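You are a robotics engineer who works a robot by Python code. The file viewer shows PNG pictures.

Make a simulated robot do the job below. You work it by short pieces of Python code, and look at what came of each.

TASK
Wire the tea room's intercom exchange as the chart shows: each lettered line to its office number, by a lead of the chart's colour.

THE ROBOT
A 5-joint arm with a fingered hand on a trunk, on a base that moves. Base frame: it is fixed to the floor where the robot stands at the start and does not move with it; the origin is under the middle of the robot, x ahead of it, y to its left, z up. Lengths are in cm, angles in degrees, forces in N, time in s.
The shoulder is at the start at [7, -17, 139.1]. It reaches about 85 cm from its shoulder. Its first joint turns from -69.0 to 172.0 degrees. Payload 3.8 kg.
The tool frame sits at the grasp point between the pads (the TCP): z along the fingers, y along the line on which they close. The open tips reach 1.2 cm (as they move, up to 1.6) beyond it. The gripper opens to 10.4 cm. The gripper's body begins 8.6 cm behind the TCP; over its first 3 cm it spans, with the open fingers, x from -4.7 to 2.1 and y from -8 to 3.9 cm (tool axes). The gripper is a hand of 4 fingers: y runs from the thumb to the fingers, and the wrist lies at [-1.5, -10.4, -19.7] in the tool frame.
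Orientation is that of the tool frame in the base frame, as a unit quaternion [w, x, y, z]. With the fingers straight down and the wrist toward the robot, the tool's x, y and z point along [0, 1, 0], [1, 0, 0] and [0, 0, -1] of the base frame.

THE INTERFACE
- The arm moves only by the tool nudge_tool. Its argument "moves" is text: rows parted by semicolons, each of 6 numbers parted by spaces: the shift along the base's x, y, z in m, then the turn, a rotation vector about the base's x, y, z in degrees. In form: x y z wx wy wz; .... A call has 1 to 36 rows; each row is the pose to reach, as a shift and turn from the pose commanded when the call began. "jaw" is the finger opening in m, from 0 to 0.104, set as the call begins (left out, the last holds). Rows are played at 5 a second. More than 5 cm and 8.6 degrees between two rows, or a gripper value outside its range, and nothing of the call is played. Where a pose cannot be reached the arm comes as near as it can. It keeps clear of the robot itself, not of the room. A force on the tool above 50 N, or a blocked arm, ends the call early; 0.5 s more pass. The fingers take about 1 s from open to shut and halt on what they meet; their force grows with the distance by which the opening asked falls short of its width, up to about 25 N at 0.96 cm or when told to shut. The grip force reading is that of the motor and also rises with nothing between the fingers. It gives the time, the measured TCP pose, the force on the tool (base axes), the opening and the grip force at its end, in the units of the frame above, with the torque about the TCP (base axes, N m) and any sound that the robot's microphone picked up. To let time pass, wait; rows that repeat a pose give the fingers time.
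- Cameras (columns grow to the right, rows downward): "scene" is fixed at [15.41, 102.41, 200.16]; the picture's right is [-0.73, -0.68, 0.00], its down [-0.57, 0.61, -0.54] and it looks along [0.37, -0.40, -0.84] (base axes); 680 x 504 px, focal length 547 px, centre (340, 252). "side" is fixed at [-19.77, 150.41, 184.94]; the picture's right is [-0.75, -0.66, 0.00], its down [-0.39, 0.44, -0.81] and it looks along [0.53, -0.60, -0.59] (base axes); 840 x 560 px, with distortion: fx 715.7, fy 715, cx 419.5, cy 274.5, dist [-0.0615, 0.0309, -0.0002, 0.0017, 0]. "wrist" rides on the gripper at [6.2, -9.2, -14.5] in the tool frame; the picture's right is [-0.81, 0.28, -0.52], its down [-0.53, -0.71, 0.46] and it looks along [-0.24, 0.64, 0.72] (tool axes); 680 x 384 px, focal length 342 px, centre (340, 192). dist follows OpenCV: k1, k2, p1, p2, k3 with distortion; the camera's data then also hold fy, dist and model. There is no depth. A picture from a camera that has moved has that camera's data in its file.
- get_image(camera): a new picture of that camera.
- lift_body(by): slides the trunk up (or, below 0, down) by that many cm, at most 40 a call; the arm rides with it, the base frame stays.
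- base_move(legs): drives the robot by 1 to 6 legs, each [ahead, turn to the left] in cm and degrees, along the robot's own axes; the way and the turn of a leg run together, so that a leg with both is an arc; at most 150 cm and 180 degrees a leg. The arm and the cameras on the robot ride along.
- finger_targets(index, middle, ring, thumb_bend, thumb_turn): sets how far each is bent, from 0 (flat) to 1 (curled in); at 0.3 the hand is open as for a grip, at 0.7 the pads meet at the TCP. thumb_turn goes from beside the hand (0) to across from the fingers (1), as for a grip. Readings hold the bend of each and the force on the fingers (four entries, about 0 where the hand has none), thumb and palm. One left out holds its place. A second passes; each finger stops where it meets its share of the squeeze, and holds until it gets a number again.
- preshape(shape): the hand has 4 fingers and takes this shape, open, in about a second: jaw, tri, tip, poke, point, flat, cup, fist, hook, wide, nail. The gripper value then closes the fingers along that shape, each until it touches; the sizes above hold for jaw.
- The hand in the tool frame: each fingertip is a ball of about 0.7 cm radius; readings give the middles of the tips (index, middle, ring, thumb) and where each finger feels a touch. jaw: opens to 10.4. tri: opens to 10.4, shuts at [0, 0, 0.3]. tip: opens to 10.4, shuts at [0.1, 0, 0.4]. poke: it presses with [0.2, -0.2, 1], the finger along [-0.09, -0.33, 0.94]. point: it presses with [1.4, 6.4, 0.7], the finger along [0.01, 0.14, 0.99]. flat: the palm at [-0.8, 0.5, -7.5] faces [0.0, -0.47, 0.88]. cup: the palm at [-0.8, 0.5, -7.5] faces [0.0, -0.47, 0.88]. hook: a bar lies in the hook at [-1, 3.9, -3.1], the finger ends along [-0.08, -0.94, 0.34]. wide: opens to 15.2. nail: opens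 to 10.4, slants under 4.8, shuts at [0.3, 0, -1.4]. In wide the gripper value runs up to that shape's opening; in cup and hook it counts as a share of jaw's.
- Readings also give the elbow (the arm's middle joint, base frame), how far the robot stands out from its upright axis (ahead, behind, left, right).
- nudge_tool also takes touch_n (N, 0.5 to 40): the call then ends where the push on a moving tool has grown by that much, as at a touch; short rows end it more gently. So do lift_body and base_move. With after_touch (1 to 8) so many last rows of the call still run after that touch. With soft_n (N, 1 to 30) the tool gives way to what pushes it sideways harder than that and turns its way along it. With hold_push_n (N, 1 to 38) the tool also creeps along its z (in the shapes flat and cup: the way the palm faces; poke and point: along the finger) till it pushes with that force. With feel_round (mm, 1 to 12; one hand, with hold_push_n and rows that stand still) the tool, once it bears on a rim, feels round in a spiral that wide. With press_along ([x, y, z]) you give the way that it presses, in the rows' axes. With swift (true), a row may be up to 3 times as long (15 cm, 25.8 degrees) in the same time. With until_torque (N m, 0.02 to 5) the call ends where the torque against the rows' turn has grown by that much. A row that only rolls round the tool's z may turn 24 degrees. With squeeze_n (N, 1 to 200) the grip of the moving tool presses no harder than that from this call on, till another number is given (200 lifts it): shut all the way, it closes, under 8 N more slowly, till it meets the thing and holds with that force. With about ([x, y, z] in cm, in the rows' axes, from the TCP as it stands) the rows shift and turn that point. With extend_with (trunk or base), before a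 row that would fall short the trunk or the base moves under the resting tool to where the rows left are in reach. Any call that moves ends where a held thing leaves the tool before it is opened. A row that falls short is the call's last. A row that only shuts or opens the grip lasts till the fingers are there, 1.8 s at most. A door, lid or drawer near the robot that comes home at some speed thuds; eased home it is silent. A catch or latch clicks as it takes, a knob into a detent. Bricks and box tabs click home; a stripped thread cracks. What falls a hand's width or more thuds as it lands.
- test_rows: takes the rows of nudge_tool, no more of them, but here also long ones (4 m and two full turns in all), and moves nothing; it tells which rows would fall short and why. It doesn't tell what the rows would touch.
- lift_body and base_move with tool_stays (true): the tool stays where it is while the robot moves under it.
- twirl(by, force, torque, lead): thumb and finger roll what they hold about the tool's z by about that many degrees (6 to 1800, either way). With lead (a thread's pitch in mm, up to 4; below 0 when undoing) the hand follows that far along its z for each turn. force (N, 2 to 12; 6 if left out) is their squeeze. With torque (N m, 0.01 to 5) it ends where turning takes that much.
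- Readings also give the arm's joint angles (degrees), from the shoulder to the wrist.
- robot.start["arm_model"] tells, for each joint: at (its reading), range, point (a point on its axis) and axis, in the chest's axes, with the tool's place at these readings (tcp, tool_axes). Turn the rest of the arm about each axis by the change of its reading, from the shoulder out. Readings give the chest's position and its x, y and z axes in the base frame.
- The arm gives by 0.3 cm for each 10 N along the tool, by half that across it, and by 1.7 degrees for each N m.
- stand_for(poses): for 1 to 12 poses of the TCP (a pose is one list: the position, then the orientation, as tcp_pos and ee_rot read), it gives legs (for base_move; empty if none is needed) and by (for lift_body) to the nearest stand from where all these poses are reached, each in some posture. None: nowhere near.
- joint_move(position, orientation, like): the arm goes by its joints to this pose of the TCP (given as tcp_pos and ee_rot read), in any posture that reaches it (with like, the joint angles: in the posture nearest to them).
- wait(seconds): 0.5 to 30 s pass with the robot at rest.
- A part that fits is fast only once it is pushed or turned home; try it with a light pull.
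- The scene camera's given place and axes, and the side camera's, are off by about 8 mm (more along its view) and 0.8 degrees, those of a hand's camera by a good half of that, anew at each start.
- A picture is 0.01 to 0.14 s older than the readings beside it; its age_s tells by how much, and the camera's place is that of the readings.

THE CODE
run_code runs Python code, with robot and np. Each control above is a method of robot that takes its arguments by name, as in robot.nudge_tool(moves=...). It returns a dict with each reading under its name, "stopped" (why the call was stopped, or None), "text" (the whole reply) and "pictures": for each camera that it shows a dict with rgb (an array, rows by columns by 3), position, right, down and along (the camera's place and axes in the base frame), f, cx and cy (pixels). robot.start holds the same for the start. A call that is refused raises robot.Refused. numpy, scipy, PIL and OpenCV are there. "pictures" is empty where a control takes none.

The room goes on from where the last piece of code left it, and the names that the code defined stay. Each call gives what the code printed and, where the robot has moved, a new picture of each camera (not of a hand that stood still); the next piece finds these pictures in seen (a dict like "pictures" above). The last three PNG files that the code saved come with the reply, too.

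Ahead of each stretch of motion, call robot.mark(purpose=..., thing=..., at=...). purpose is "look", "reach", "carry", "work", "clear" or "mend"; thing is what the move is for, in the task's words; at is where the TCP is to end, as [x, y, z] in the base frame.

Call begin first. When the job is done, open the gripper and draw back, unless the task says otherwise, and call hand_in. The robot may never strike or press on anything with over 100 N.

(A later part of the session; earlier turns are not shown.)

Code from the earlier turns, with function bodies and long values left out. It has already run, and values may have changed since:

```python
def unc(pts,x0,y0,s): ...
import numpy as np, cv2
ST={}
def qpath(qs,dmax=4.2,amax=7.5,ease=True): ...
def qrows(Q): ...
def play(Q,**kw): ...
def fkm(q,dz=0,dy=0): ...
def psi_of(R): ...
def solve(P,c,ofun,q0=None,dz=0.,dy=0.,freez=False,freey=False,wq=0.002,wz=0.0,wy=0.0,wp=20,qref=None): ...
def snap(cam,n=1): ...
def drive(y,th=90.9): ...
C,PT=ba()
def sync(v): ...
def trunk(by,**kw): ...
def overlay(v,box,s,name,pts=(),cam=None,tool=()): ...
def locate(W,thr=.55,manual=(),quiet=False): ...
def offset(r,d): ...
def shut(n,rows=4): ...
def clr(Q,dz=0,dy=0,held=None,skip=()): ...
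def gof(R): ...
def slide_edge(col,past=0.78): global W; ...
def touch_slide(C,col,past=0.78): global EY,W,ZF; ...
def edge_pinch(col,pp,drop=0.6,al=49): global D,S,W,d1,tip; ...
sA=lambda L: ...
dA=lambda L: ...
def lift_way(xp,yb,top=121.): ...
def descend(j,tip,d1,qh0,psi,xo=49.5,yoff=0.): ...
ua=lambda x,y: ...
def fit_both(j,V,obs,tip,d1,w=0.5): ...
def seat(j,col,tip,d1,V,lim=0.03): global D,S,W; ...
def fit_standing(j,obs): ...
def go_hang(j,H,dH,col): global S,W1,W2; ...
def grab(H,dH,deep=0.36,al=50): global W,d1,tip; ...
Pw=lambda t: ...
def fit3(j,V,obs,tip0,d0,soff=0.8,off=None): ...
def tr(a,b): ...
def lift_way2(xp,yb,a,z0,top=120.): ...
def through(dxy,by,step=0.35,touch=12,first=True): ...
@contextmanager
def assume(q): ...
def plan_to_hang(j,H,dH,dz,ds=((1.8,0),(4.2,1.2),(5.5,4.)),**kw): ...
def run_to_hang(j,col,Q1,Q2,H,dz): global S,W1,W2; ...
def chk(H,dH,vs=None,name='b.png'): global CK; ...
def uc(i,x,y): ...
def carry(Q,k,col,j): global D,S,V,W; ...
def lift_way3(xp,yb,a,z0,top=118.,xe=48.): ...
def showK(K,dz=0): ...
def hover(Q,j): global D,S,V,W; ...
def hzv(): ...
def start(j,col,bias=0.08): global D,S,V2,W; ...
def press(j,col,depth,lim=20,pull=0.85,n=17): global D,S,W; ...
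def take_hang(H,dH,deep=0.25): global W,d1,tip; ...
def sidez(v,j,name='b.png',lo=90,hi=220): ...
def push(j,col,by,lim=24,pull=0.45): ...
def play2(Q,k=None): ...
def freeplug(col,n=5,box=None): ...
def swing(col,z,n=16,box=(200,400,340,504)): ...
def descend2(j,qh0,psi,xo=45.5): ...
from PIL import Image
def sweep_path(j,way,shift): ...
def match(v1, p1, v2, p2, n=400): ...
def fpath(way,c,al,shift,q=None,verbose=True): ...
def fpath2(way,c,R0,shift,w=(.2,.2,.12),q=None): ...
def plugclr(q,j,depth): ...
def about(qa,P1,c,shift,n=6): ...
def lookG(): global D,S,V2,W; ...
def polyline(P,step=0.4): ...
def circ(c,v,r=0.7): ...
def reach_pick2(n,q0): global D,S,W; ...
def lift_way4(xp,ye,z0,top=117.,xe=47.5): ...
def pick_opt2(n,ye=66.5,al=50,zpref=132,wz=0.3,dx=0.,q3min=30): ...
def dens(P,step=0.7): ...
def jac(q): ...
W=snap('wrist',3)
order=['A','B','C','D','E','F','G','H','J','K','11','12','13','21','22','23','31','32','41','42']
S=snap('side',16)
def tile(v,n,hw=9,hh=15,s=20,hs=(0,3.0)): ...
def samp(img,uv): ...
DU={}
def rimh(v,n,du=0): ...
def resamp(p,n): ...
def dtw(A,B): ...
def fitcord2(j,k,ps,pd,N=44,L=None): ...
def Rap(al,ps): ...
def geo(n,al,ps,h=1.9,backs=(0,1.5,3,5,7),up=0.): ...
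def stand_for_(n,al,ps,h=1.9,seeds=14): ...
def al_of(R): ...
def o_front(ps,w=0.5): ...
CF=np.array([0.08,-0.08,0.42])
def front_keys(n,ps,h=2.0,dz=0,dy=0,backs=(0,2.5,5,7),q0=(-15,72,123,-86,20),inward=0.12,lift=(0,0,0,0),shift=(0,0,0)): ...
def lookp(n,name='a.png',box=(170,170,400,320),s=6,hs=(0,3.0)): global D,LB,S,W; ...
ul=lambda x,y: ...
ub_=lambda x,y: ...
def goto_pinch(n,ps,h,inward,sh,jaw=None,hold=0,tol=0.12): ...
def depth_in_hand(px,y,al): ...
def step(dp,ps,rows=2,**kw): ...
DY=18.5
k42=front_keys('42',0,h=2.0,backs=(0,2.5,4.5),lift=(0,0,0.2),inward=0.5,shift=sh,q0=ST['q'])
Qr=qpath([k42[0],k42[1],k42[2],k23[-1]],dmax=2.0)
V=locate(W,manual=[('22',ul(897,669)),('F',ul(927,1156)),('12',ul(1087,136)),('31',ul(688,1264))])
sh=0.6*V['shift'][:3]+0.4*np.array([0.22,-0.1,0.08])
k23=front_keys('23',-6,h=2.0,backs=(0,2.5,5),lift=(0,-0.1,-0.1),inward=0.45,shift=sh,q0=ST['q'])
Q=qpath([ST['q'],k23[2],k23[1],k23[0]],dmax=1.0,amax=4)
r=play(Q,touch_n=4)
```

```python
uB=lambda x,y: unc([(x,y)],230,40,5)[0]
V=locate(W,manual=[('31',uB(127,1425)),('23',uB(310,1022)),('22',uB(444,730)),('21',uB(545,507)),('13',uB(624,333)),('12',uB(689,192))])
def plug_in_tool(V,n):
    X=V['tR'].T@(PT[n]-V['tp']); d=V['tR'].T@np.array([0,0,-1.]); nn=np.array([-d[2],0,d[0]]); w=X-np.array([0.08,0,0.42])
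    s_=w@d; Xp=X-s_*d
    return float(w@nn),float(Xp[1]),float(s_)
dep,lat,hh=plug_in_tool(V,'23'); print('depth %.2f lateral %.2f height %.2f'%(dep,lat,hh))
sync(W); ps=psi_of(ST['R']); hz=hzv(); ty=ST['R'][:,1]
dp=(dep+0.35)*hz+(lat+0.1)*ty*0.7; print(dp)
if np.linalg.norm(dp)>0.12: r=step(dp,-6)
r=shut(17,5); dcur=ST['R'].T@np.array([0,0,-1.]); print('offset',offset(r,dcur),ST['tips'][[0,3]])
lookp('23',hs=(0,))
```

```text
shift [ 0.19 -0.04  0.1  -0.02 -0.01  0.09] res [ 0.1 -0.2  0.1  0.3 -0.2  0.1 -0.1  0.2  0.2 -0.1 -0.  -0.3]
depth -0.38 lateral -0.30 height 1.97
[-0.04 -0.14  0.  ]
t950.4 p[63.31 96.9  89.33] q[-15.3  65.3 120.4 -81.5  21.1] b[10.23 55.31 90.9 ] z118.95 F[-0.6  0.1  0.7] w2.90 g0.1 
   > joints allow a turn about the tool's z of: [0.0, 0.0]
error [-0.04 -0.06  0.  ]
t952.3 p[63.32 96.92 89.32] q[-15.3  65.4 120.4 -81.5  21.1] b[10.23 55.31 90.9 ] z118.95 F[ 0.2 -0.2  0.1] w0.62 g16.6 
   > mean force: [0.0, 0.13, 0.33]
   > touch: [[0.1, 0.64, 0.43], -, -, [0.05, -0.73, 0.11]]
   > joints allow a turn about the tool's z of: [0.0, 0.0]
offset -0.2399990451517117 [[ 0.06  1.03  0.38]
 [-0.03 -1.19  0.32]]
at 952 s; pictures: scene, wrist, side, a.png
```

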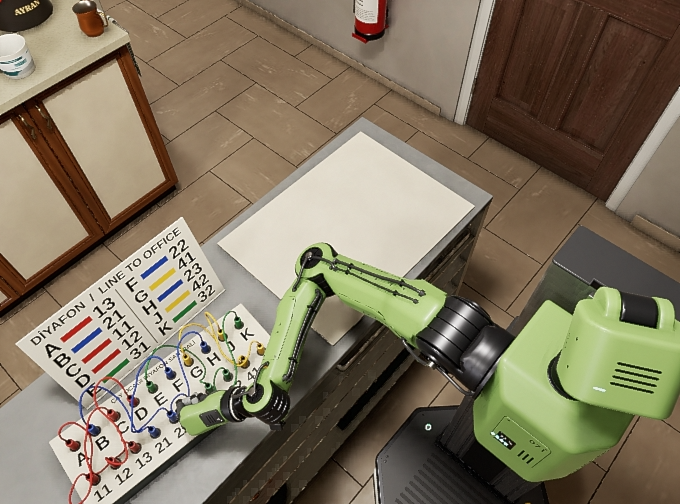

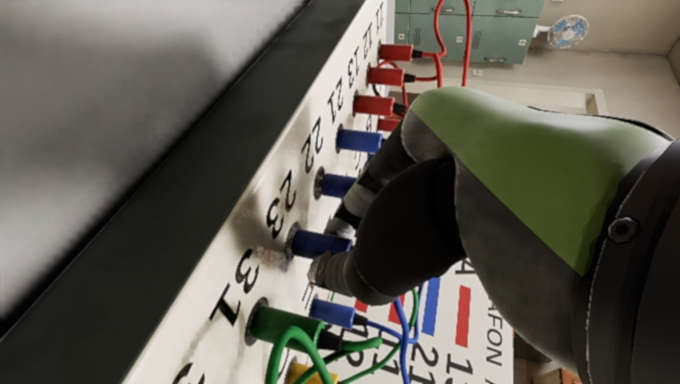

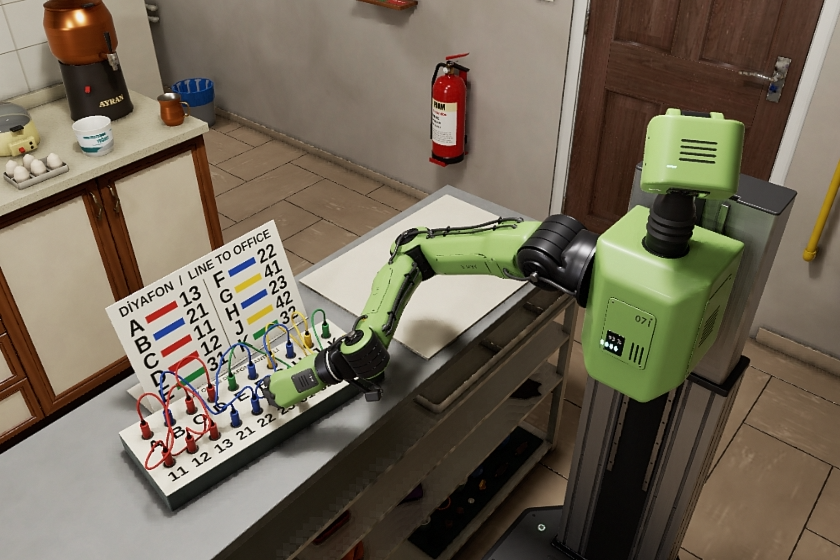

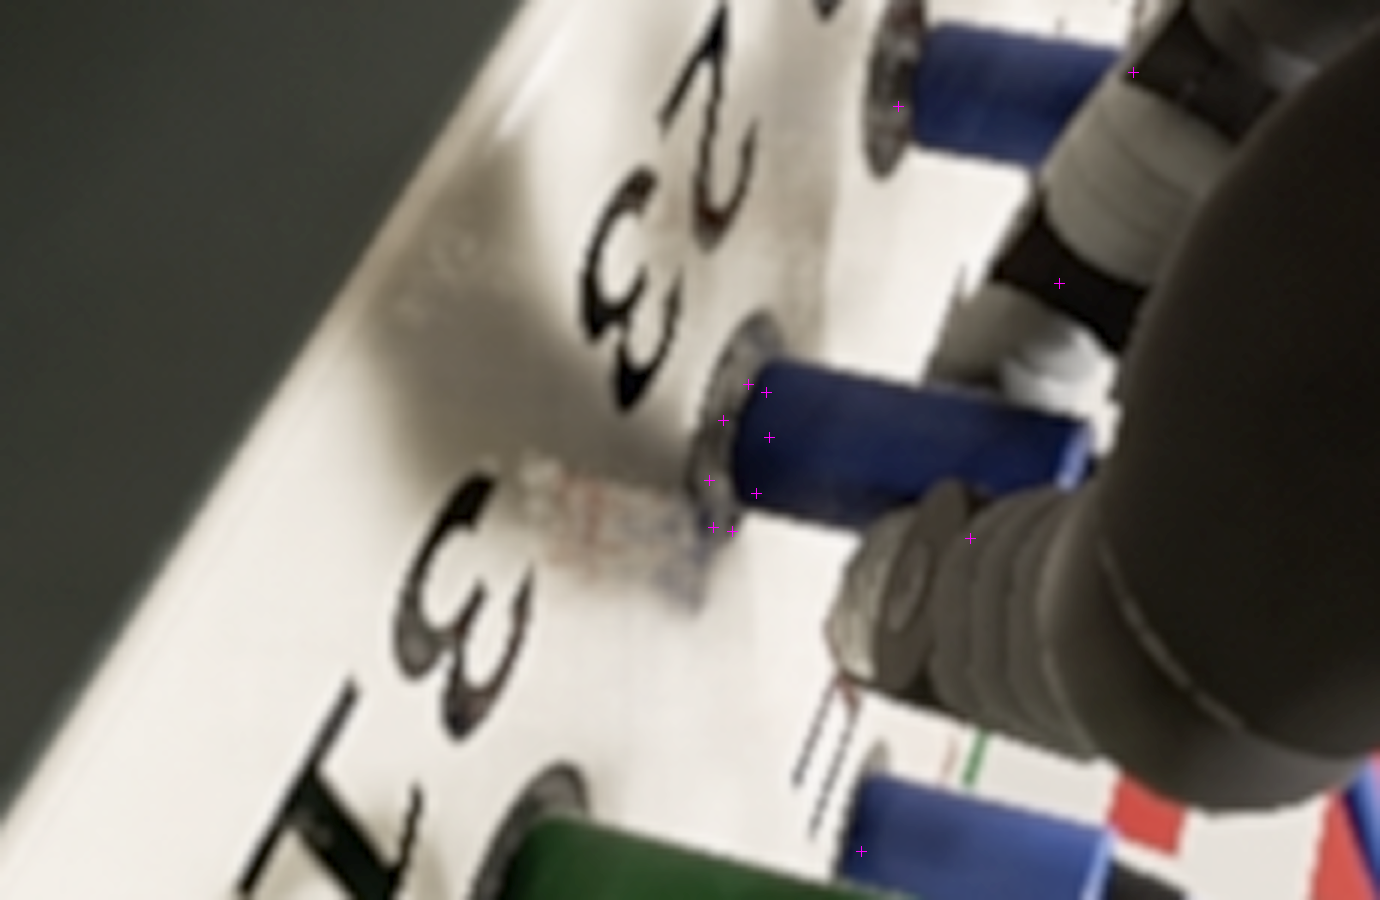

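```python
robot.mark(purpose='mend',thing='blue plug in 23: press it fully home',at=[float(v) for v in np.round(ST['p']-[0,0,0.4],1)])
r=trunk(-1.4,touch_n=16); print('offset',offset(r,dcur))
lookp('23',hs=(0,))
```

```text
t953.8 p[63.22 96.93 88.89] q[-14.9  65.3 120.7 -82.   20.8] b[10.23 55.31 90.9 ] z118.15 F[ 1.7 -0.8  4.6] w0.56 g16.9 STOP: the force on the tool changed by as much as was asked; the commanded pose is now the measured one
   > touch: [[0.05, 0.73, 0.36], -, -, [-0.19, -0.86, 0.17]]
   > stopped: the force on the tool changed by as much as was asked; the commanded pose is now the measured one
offset -0.2670894780592937
at 954 s; pictures: scene, wrist, side, a.png
```

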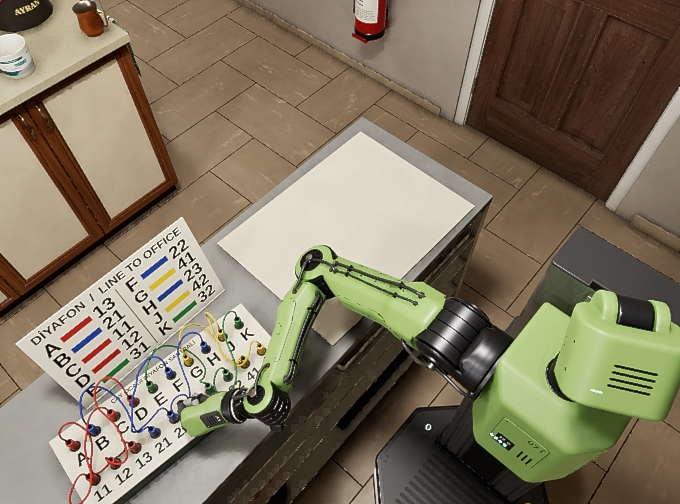

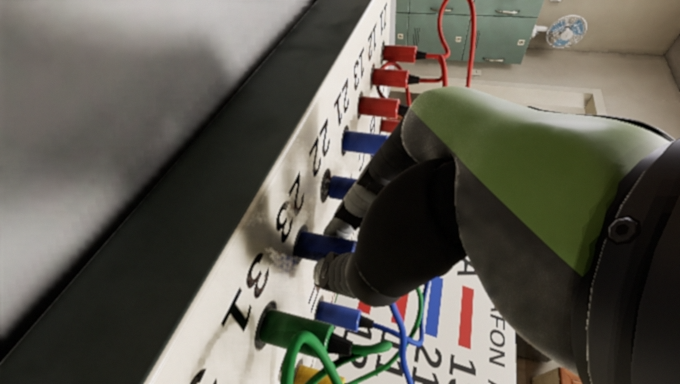

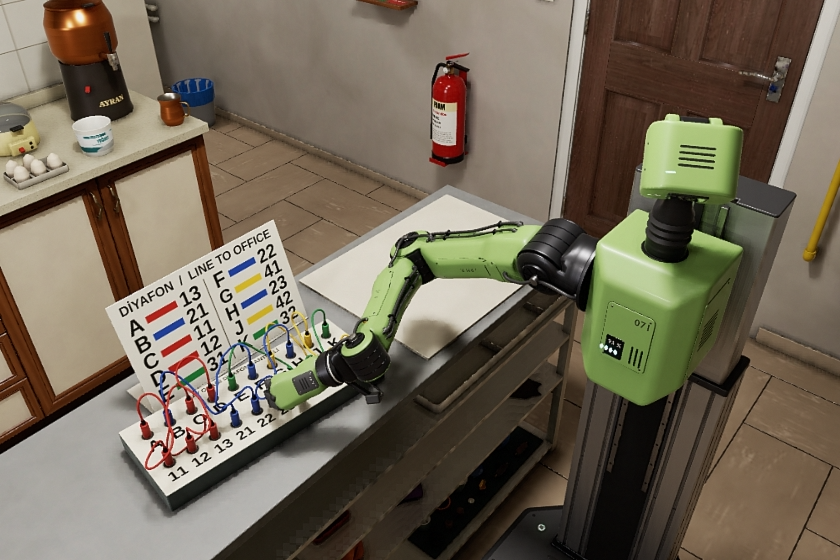

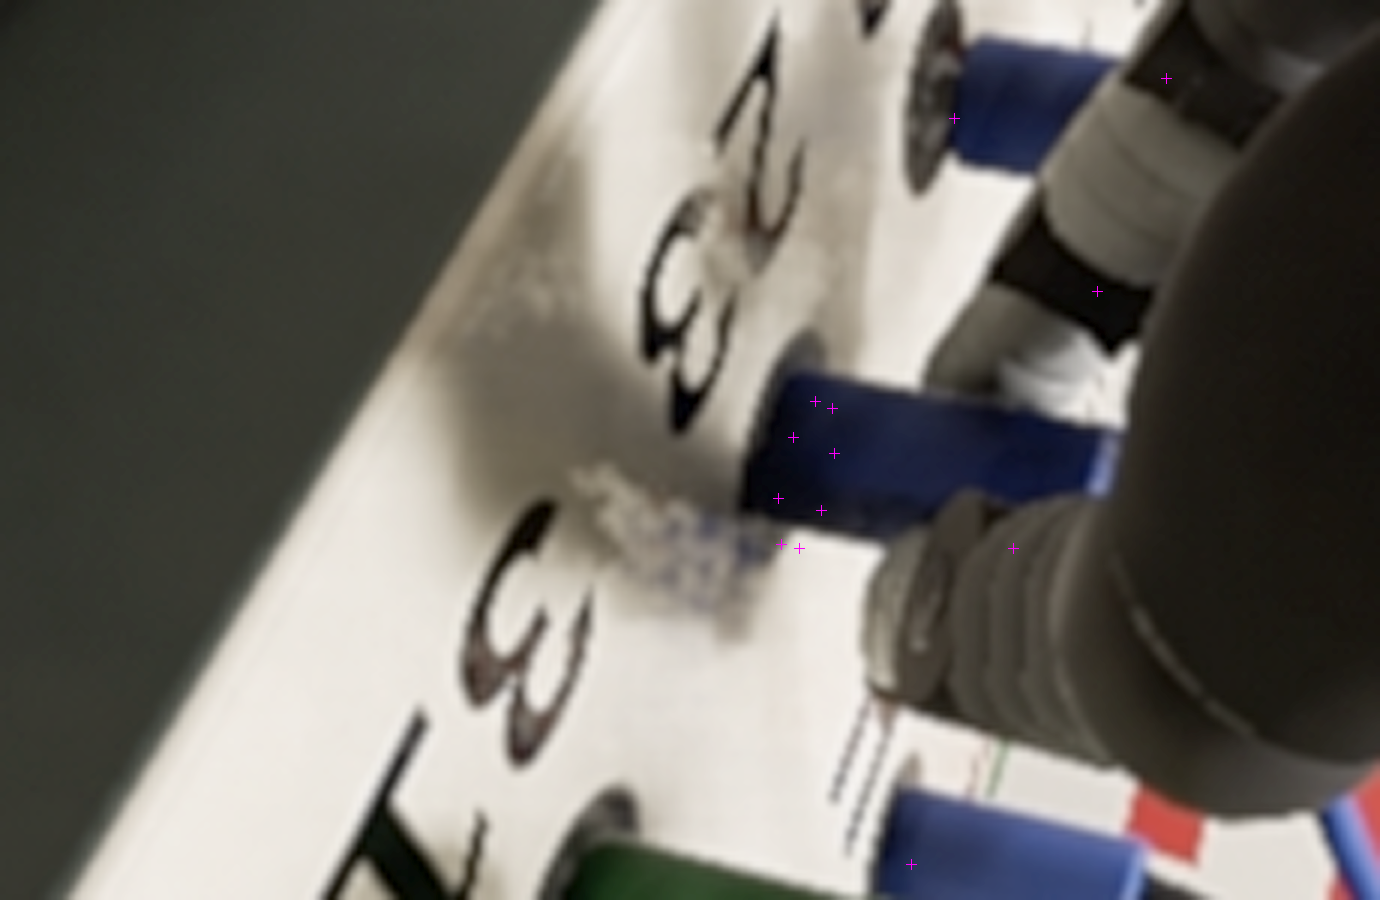

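```python
sh=np.array([0.2,-0.06,0.1]); sync(W)
ka=front_keys('23',-6,h=1.8,backs=(0,2.5,5.5),lift=(0,0,0.1),inward=0.3,shift=sh,q0=ST['q'])
kb=front_keys('22',-6,h=2.15,backs=(0,2.5,5.5,7),lift=(0,-0.25,-0.25,-0.1),inward=0.36,shift=sh,q0=ST['q'])
qmid,_,_,c=solve(0.5*(PT['23']+PT['22'])+[-6.8,0.7,1.9],CF,o_front(-6,0.15),q0=ka[2],wq=0.01)
Qa_=qpath([ka[0],ka[1],ka[2],qmid],dmax=1.5,amax=4); Qb_=qpath([qmid,kb[2],kb[1],kb[0]],dmax=1.2,amax=4)
print(clr(Qa_,skip=('23',)),clr(Qb_,skip=('22',)))
assert robot.test_rows(moves=qrows(list(Qa_)+list(Qb_)))['text'].startswith('every row')
robot.mark(purpose='clear',thing='blue plug in 23',at=[float(v) for v in np.round(fkm(qmid)[0],1)])
r=play([ST['q'].copy()]*2+list(Qa_),jaw=0.025); assert not r['stopped']
robot.mark(purpose='mend',thing='blue plug in 22, standing 4 mm proud: take it to press it home',at=[float(v) for v in np.round(fkm(kb[0])[0],1)])
Qb_=qpath([ST['q'],kb[2],kb[1],kb[0]],dmax=1.2,amax=4)
r=play(Qb_,touch_n=4)
print('pinch rel',ST['p']+ST['R']@CF+sh-PT['22'],al_of(ST['R']),psi_of(ST['R']))
lookp('22',box=(230,40,430,360),s=5,hs=())
```

```text
[-15.  66. 121. -82.  21.] [63.6 96.8 88.8] al 54 psi -6 roll -0.0 c 0.00 {'panel': 2.1, '31': 0.5, '22': 0.7, 'soft': -0.1}
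   [-11.  61. 124. -86.  17.] [61.1 97.1 88.8] al 52 psi -6 roll 0.0 c 0.00 {'panel': 2.1, 'soft': 0.2}
   [ -7.  55. 127. -90.  12.] [58.1 97.4 88.9] al 48 psi -6 roll 0.0 c 0.01 {'panel': 2.5, 'soft': 1.7}
   [ -1.  55. 113. -81.   6.] [ 64.1 101.3  89.2] al 52 psi -6 roll 0.0 c 0.00 {'panel': 2.5, '21': 0.6, '23': 0.4, 'soft': -0.3}
   [  1.  52. 116. -84.   4.] [ 61.6 101.5  88.9] al 49 psi -6 roll 0.0 c 0.00 {'panel': 2.3, 'soft': -0.1}
   [  3.  47. 118. -88.   2.] [ 58.6 101.8  88.9] al 46 psi -6 roll 0.0 c 0.00 {'panel': 2.5, 'soft': 1.7}
   [  5.  45. 119. -91.   1.] [ 57.1 102.   89.1] al 44 psi -6 roll 0.0 c 0.00 {'panel': 3.3, 'soft': 2.9}
{'panel': (2.1, 0, 2), '31': (1.0, 0, 1), '22': (0.8, 0, 0), 'soft': (-0.4, 0, 2)} {'panel': (2.2, 3, 4), '21': (0.6, 7, 2), '23': (0.4, 7, 4), 'soft': (-0.6, 5, 4)}
t957.6 p[56.54 99.77 89.27] q[ -0.6  48.7 124.  -91.5   5.8] b[10.23 55.31 90.9 ] z118.15 F[ 0.4  0.5 -0.7] w2.51 g0.1 
   > joints allow a turn about the tool's z of: [0.0, 0.0]
t961.3 p[ 63.67 101.53  89.65] q[ -1.   55.1 113.  -80.9   6. ] b[10.23 55.31 90.9 ] z118.15 F[-1.1 -0.8  0. ] w2.54 g0.1 
   > joints allow a turn about the tool's z of: [0.0, 0.0]
pinch rel [0.22 0.13 2.29] 51.78833182924003 -5.948290452867317
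at 961 s; pictures: scene, wrist, side, a.png
```

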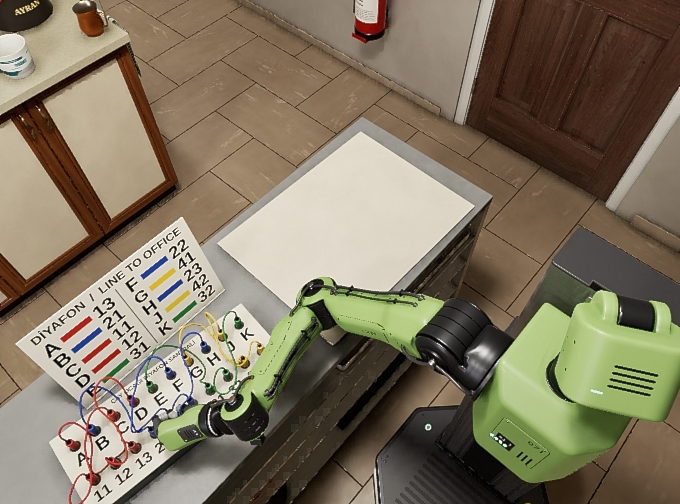

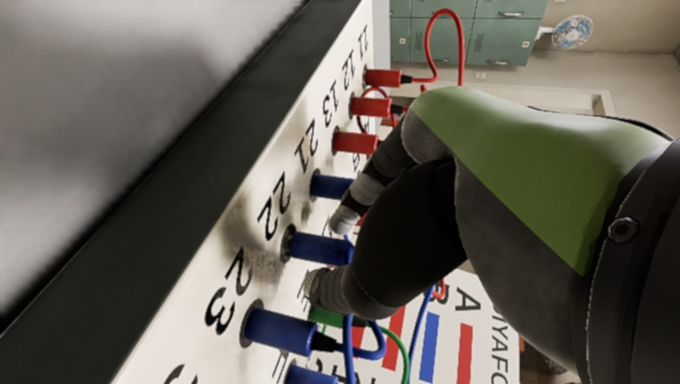

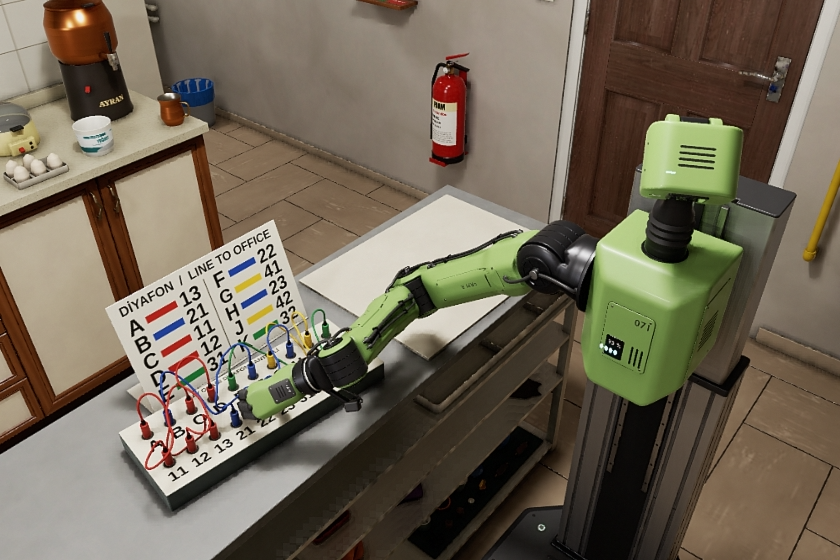

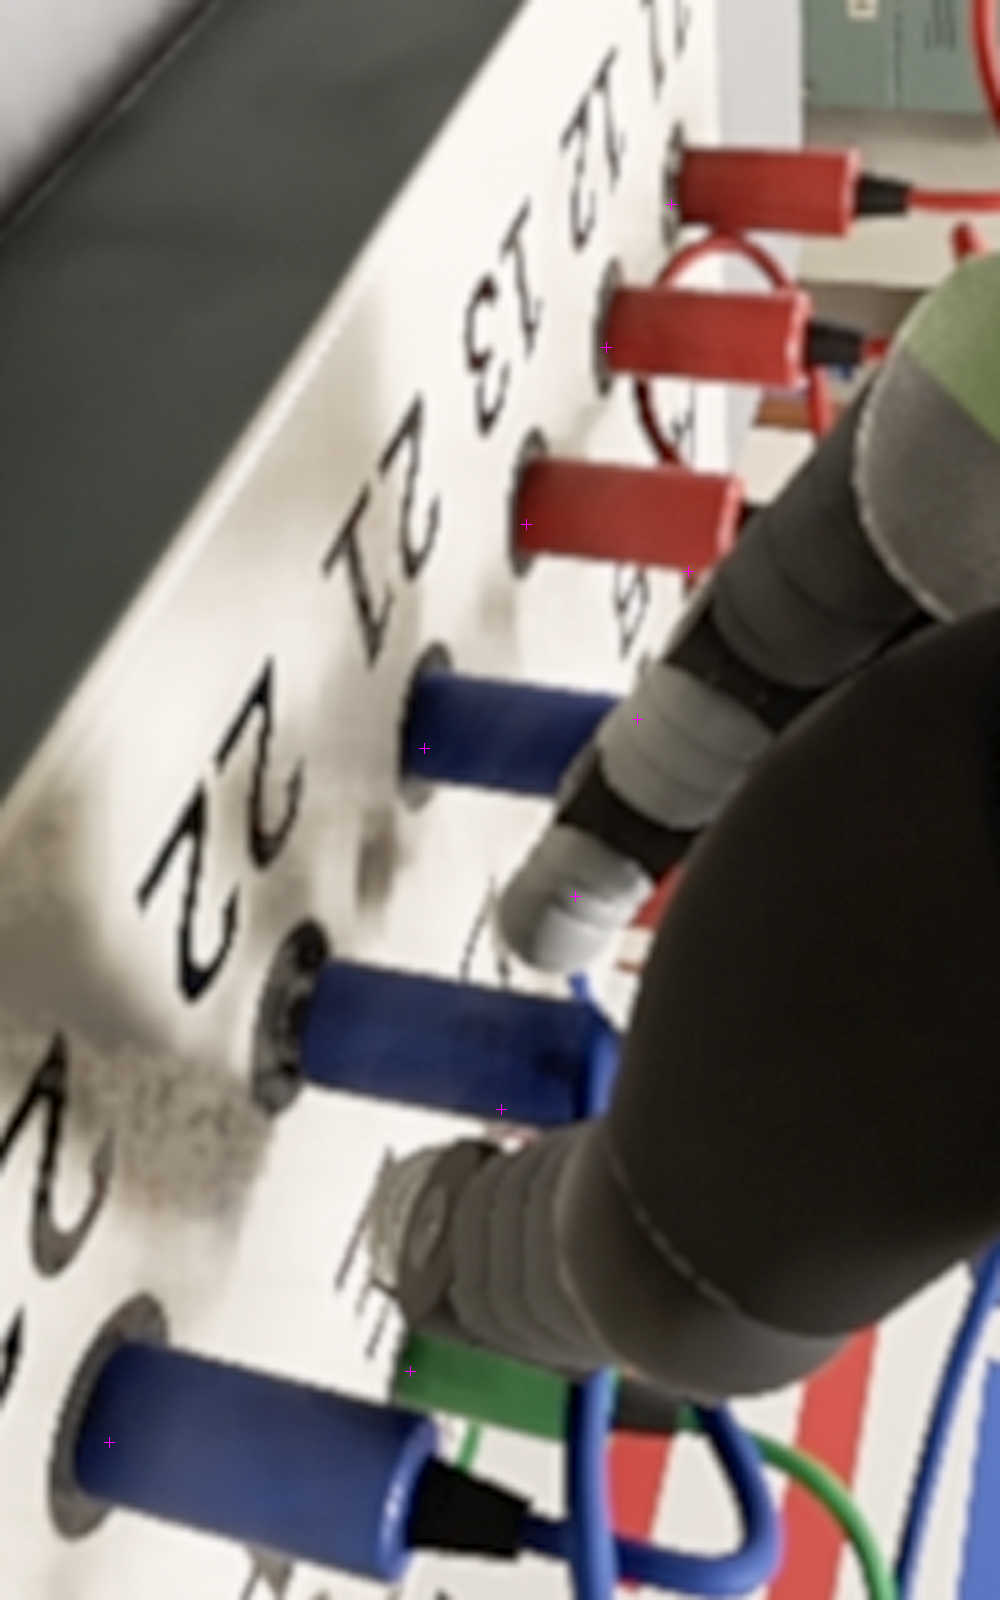

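```python
V=locate(W,manual=[('23',uB(108,1417)),('22',uB(290,1017)),('21',uB(428,726)),('13',uB(528,502)),('12',uB(608,327)),('11',uB(673,187))])
dep,lat,hh=plug_in_tool(V,'22'); print('depth %.2f lateral %.2f height %.2f'%(dep,lat,hh))
sync(W); hz=hzv(); ty=ST['R'][:,1]
dp=(dep+0.38)*hz+(lat+0.1)*ty*0.7; print(dp)
if abs(dep+0.38)>0.1 or abs(lat+0.1)>0.22: r=step(dp,-6)
r=shut(17,5); dcur=ST['R'].T@np.array([0,0,-1.]); print('offset',offset(r,dcur),ST['tips'][[0,3]])
lookp('22',hs=(0,))
```

```text
shift [ 0.27 -0.15 -0.02 -0.02 -0.01  0.03] res [ 0.  -0.1  0.4  0.2 -0.7 -0.  -0.1  0.3  0.1  0.2  0.1 -0.4]
depth -0.39 lateral -0.26 height 2.21
[-0.02 -0.11 -0.  ]
t963.4 p[ 63.7  101.53  89.64] q[ -1.2  55.3 113.1 -80.8   6.2] b[10.23 55.31 90.9 ] z118.10 F[-0.7  0.6 -0.2] w0.61 g16.5 
   > mean force: [-1.05, -0.15, 0.25]
   > touch: [[0.09, 0.58, 0.43], -, -, [0.13, -0.86, 0.29]]
   > joints allow a turn about the tool's z of: [0.0, 0.0]
offset 0.02487525156439326 [[ 0.12  0.99  0.37]
 [ 0.07 -1.3   0.3 ]]
at 963 s; pictures: scene, wrist, side, a.png
```

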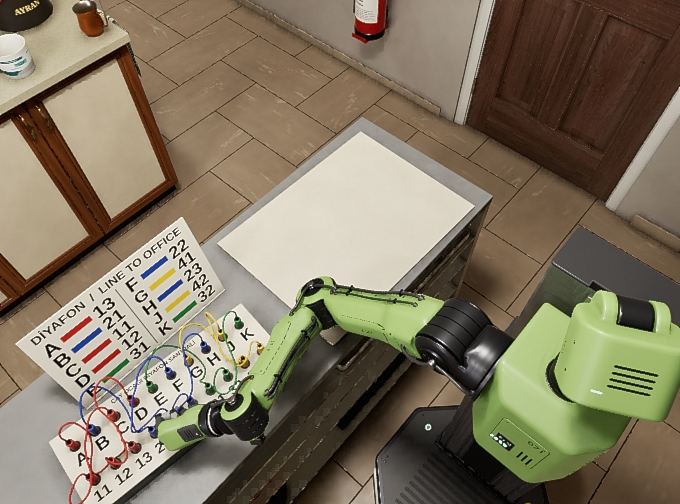

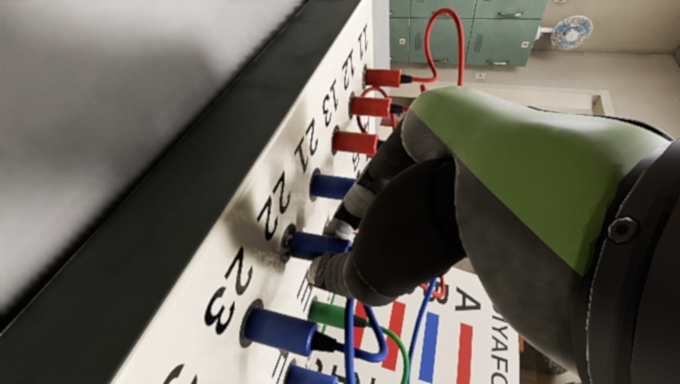

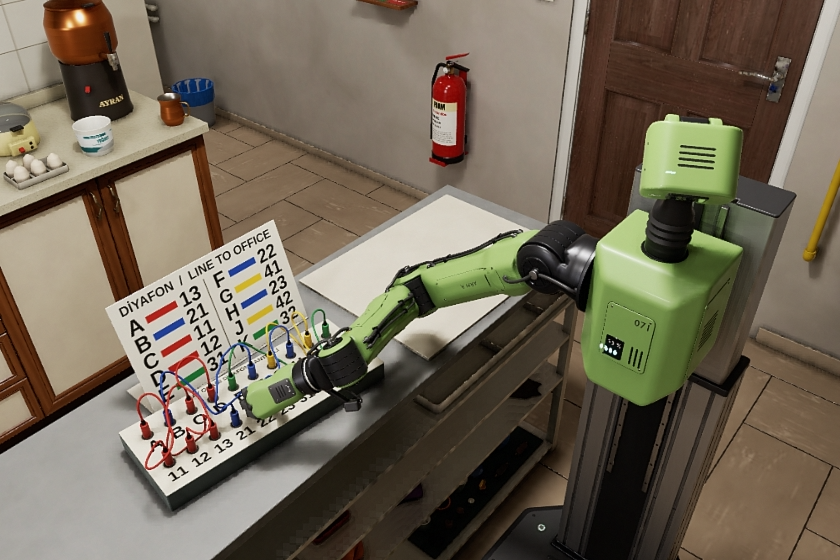

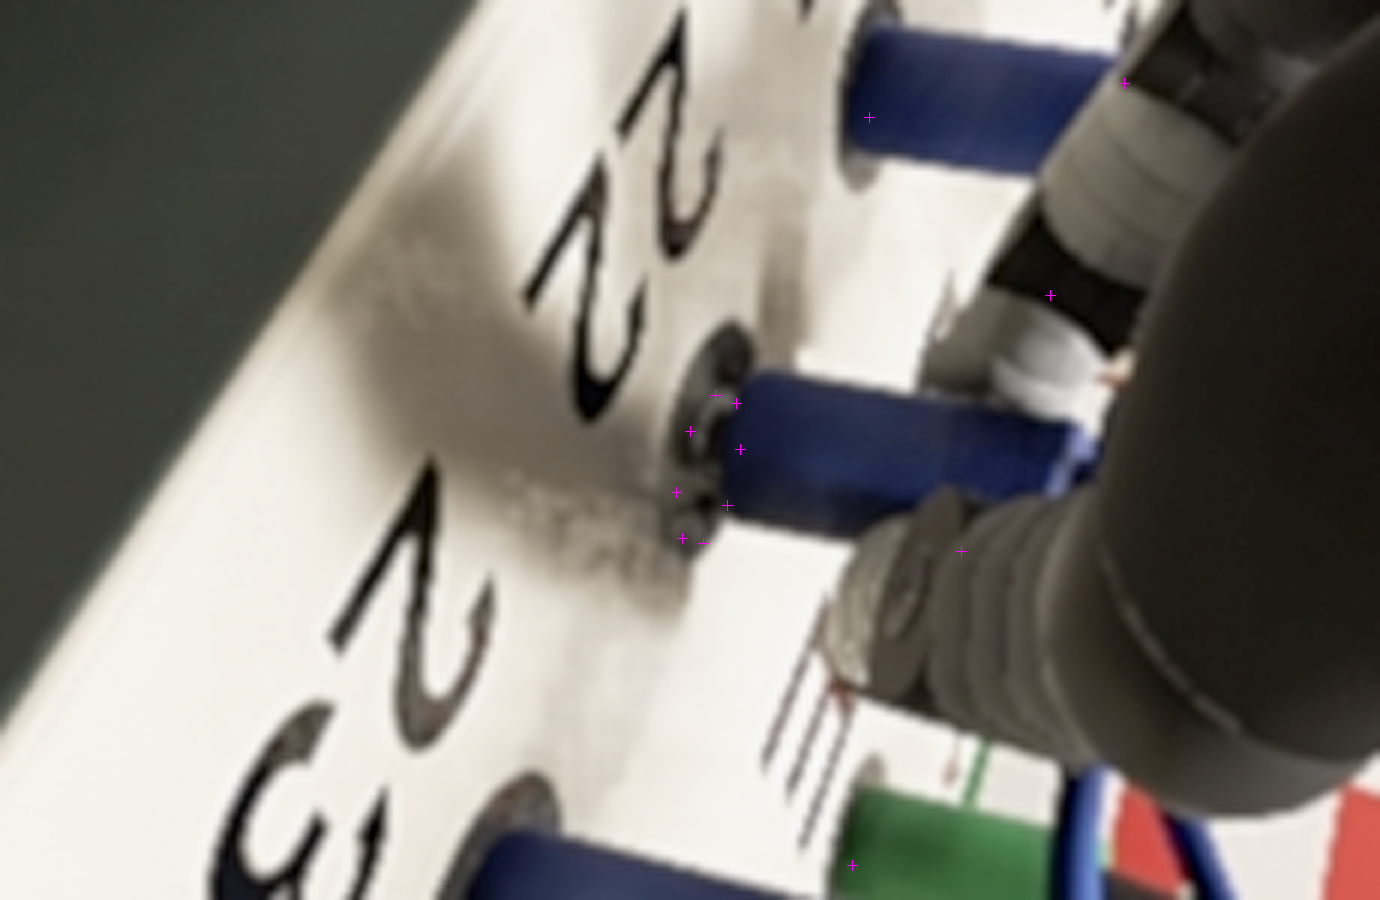

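```python
dep=depth_in_hand(ul(708,440),-0.15,al_of(ST['R']))[0]; print(dep)
if dep<-0.12:
    robot.mark(purpose='mend',thing='blue plug in 22: press it fully home',at=[float(v) for v in np.round(ST['p']-[0,0,0.6],1)])
    r=trunk(-1.6,touch_n=16); print('offset',offset(r,dcur))
    lookp('22',hs=(0,))
```

```text
-0.24
t965.1 p[ 63.76 101.66  89.06] q[ -0.9  55.9 113.9 -81.4   6.3] b[10.23 55.31 90.9 ] z116.61 F[-1.1 -1.6  4.1] w0.57 g16.5 STOP: the force on the tool changed by as much as was asked; the commanded pose is now the measured one
   > touch: [[0.11, 0.66, 0.39], -, -, [-0.18, -0.81, 0.17]]
   > stopped: the force on the tool changed by as much as was asked; the commanded pose is now the measured one
offset -0.054566617442298015
at 965 s; pictures: scene, wrist, side, a.png
```

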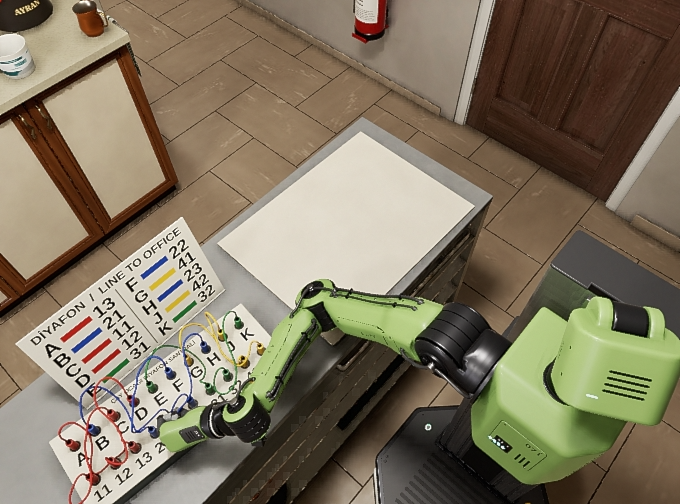

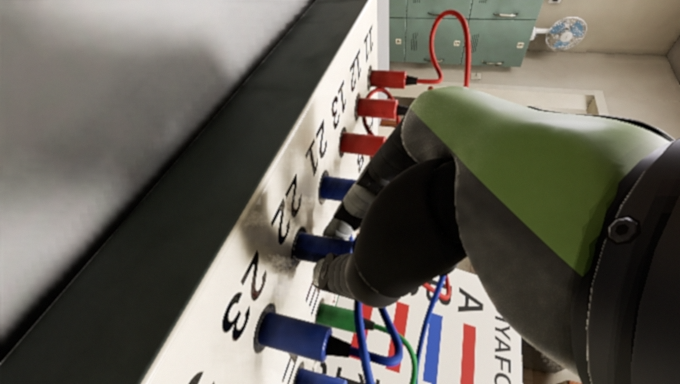

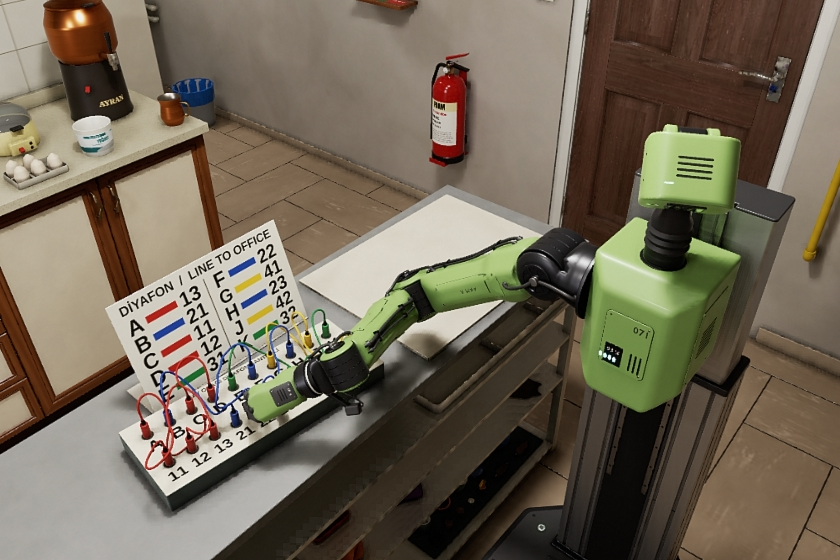

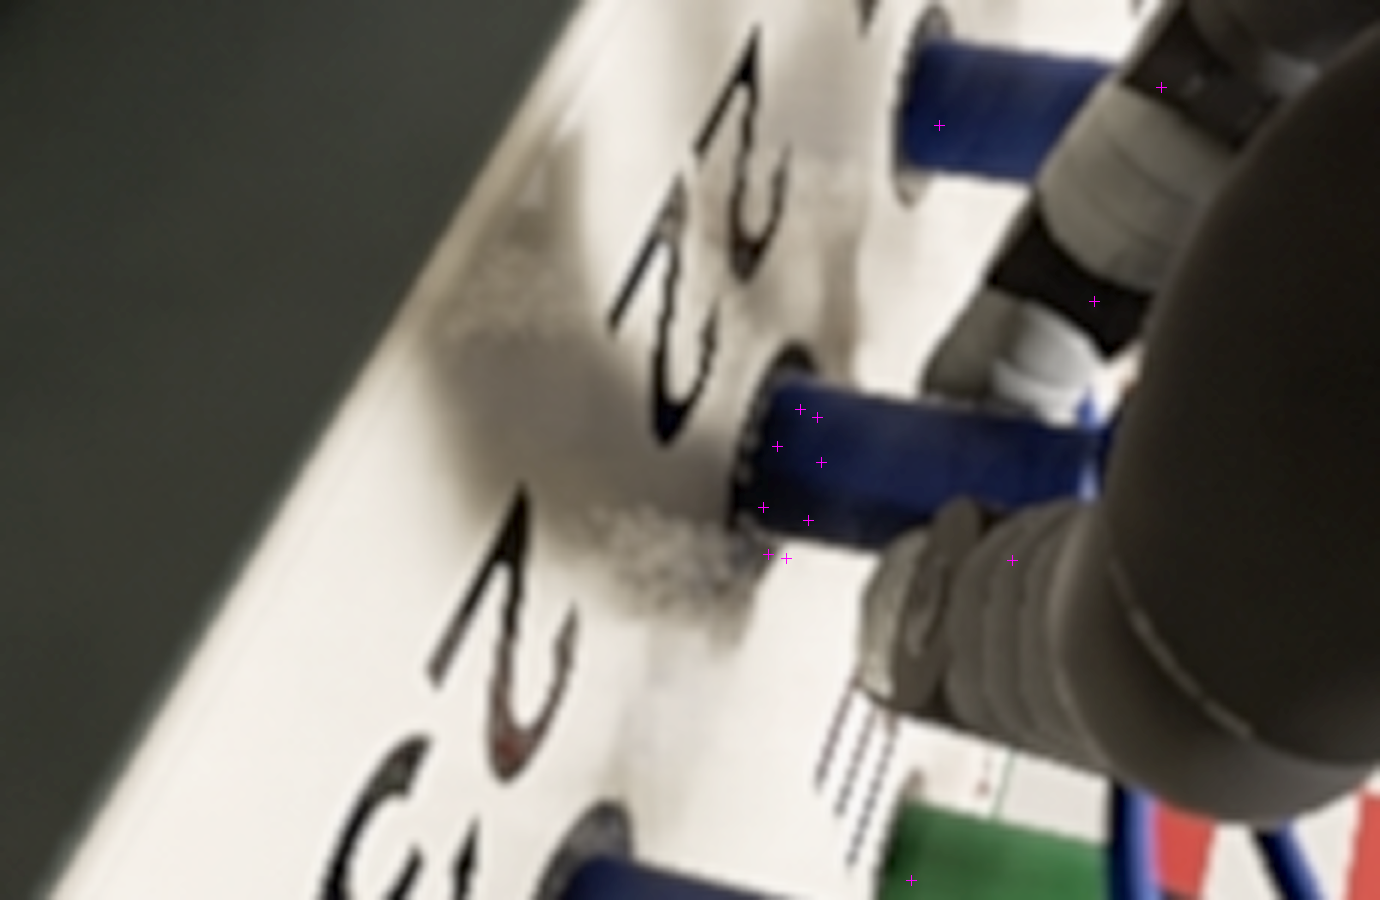

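```python
sh=np.array([0.25,-0.12,0.06]); sync(W)
for dy in (0,10,18):
    print('dy',dy); k11=front_keys('11',-8,h=2.0,dy=dy,backs=(0,2.5,5,8),lift=(0,-0.1,-0.1,0.8),inward=0.42,shift=sh,q0=ST['q'])
```

```text
dy 0
   [ 43.  34.  66. -69. -18.] [ 65.9 119.2  89.1] al 36 psi -8 roll 0.0 c 0.01 {'panel': 2.8, '12': 0.2, 'soft': -0.3}
   [ 43.  32.  69. -72. -17.] [ 63.4 119.5  89. ] al 34 psi -8 roll -0.0 c 0.00 {'panel': 2.8, 'soft': -0.1}
   [ 43.  30.  71. -75. -15.] [ 60.9 119.9  89. ] al 32 psi -8 roll -0.0 c 0.00 {'panel': 2.8, 'soft': -0.7}
   [ 44.  28.  74. -79. -14.] [ 58.  120.3  89.9] al 29 psi -8 roll -0.0 c 0.00 {'soft': 1.7}
dy 10
   [ 20.  44.  95. -78.  -9.] [ 66.  119.2  89.1] al 47 psi -8 roll 0.0 c 0.00 {'panel': 2.5, '12': 0.4, 'soft': -0.8}
   [ 21.  42.  97. -81.  -9.] [ 63.6 119.5  89. ] al 44 psi -8 roll -0.0 c 0.00 {'panel': 2.5, 'soft': 0.2}
   [ 22.  39.  99. -85.  -8.] [ 61.1 119.9  89. ] al 41 psi -8 roll -0.0 c 0.00 {'panel': 2.6, 'soft': -0.3}
   [ 24.  36. 102. -89.  -9.] [ 58.1 120.3  89.9] al 38 psi -8 roll 0.0 c 0.00 {'soft': 2.5}
dy 18
   [ -1.  58. 112. -81.   6.] [ 66.2 119.2  89.1] al 54 psi -8 roll -0.0 c 0.00 {'panel': 2.3, '12': 0.6, 'soft': -0.6}
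   [  2.  54. 114. -85.   4.] [ 63.7 119.5  89. ] al 52 psi -8 roll 0.0 c 0.00 {'panel': 2.3, 'soft': -0.3}
   [  4.  50. 116. -89.   3.] [ 61.2 119.9  89. ] al 49 psi -8 roll 0.0 c 0.00 {'panel': 2.4, 'soft': 0.2}
   [  8.  46. 119. -94.   0.] [ 58.2 120.3  89.9] al 46 psi -8 roll 0.0 c 0.00 {'panel': 2.4, 'soft': 2.1}
at 965 s; pictures: none, as the robot has not moved
```

```python
DY=18
k11=front_keys('11',-8,h=2.0,dy=DY,backs=(0,2.5,5,8.3),lift=(0,-0.1,-0.1,0.6),inward=0.42,shift=sh,q0=ST['q'])
ka=front_keys('22',-6,h=1.75,backs=(0,2.5,5),lift=(0,0,0.1),inward=0.33,shift=sh,q0=ST['q'])
Qr=qpath([ka[0],ka[1],ka[2],k11[-1]],dmax=1.6,amax=4)
print(clr(Qr,skip=('22',)),'sweep',[ {k:v[0] for k,v in clr([k11[-1]],0,d_).items()} for d_ in np.linspace(0,DY,6)])
assert robot.test_rows(moves=qrows(Qr))['text'].startswith('every row')
robot.mark(purpose='clear',thing='blue plug in 22',at=[float(v) for v in np.round(fkm(k11[-1])[0],1)])
r=play([ST['q'].copy()]*2+list(Qr),jaw=0.025); assert not r['stopped']
picA=snap('wrist',2)
robot.mark(purpose='mend',thing='red plug in 11, standing 2 mm proud: go to press it home',at=[float(v) for v in np.round(fkm(k11[0],0,DY)[0],1)])
drive(ST['b'][1]+DY)
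lookp('11',box=(200,120,430,384),s=5)
for n in ('42','31','23','22','21'): print(n,np.round(rimh(S,n,DU[n]),2),end=' | ')
```

```text
[ -1.  58. 112. -81.   6.] [ 66.2 119.2  89.1] al 54 psi -8 roll -0.0 c 0.00 {'panel': 2.3, '12': 0.6, 'soft': -0.6}
   [  2.  54. 114. -85.   4.] [ 63.7 119.5  89. ] al 52 psi -8 roll 0.0 c 0.00 {'panel': 2.3, 'soft': -0.3}
   [  4.  50. 116. -89.   3.] [ 61.2 119.9  89. ] al 49 psi -8 roll 0.0 c 0.00 {'panel': 2.4, 'soft': 0.2}
   [  8.  46. 119. -94.   0.] [ 58.  120.3  89.7] al 45 psi -8 roll 0.0 c 0.00 {'panel': 2.4, 'soft': 2.3}
   [ -1.  56. 114. -83.   5.] [ 64.  101.3  88.8] al 53 psi -6 roll 0.0 c 0.00 {'panel': 2.1, '21': 0.6, '23': 0.5, 'soft': -0.4}
   [  2.  52. 117. -86.   3.] [ 61.5 101.6  88.8] al 50 psi -6 roll 0.0 c 0.00 {'panel': 2.2, 'soft': 0.0}
   [  4.  48. 119. -90.   1.] [ 59.  101.8  88.9] al 47 psi -6 roll 0.0 c 0.00 {'panel': 2.4, 'soft': 1.4}
{'panel': (2.1, 0, 2), '21': (0.7, 0, 0), '23': (1.0, 0, 4), 'soft': (-0.3, 1, 4)} sweep [{'panel': 3.5, 'soft': 2.0}, {'panel': 2.3, 'soft': 3.8}, {'panel': 1.7, 'soft': 3.8}, {'panel': 1.9}, {'panel': 2.1, 'soft': 3.2}, {'panel': 2.4, 'soft': 2.3}]
t969.0 p[ 57.51 102.53  89.91] q[  8.3  45.5 118.9 -94.    0.3] b[10.23 55.31 90.9 ] z116.65 F[-0.5 -1.  -0.5] w2.62 g0.0 
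   > joints allow a turn about the tool's z of: [0.0, 0.0]
t970.6 p[ 57.55 120.3   89.93] q[  8.3  45.5 118.9 -94.    0.2] b[10.5  73.39 91.  ] z116.67 F[-0.4 -0.4 -0.1] w2.62 g0.2 
42 [3.14 3.39] | 31 [3.13 3.34] | 23 [3.1  3.31] | 22 [2.4  2.54] | 21 [3.09 3.3 ] |
at 971 s; pictures: scene, wrist, side, a.png
```

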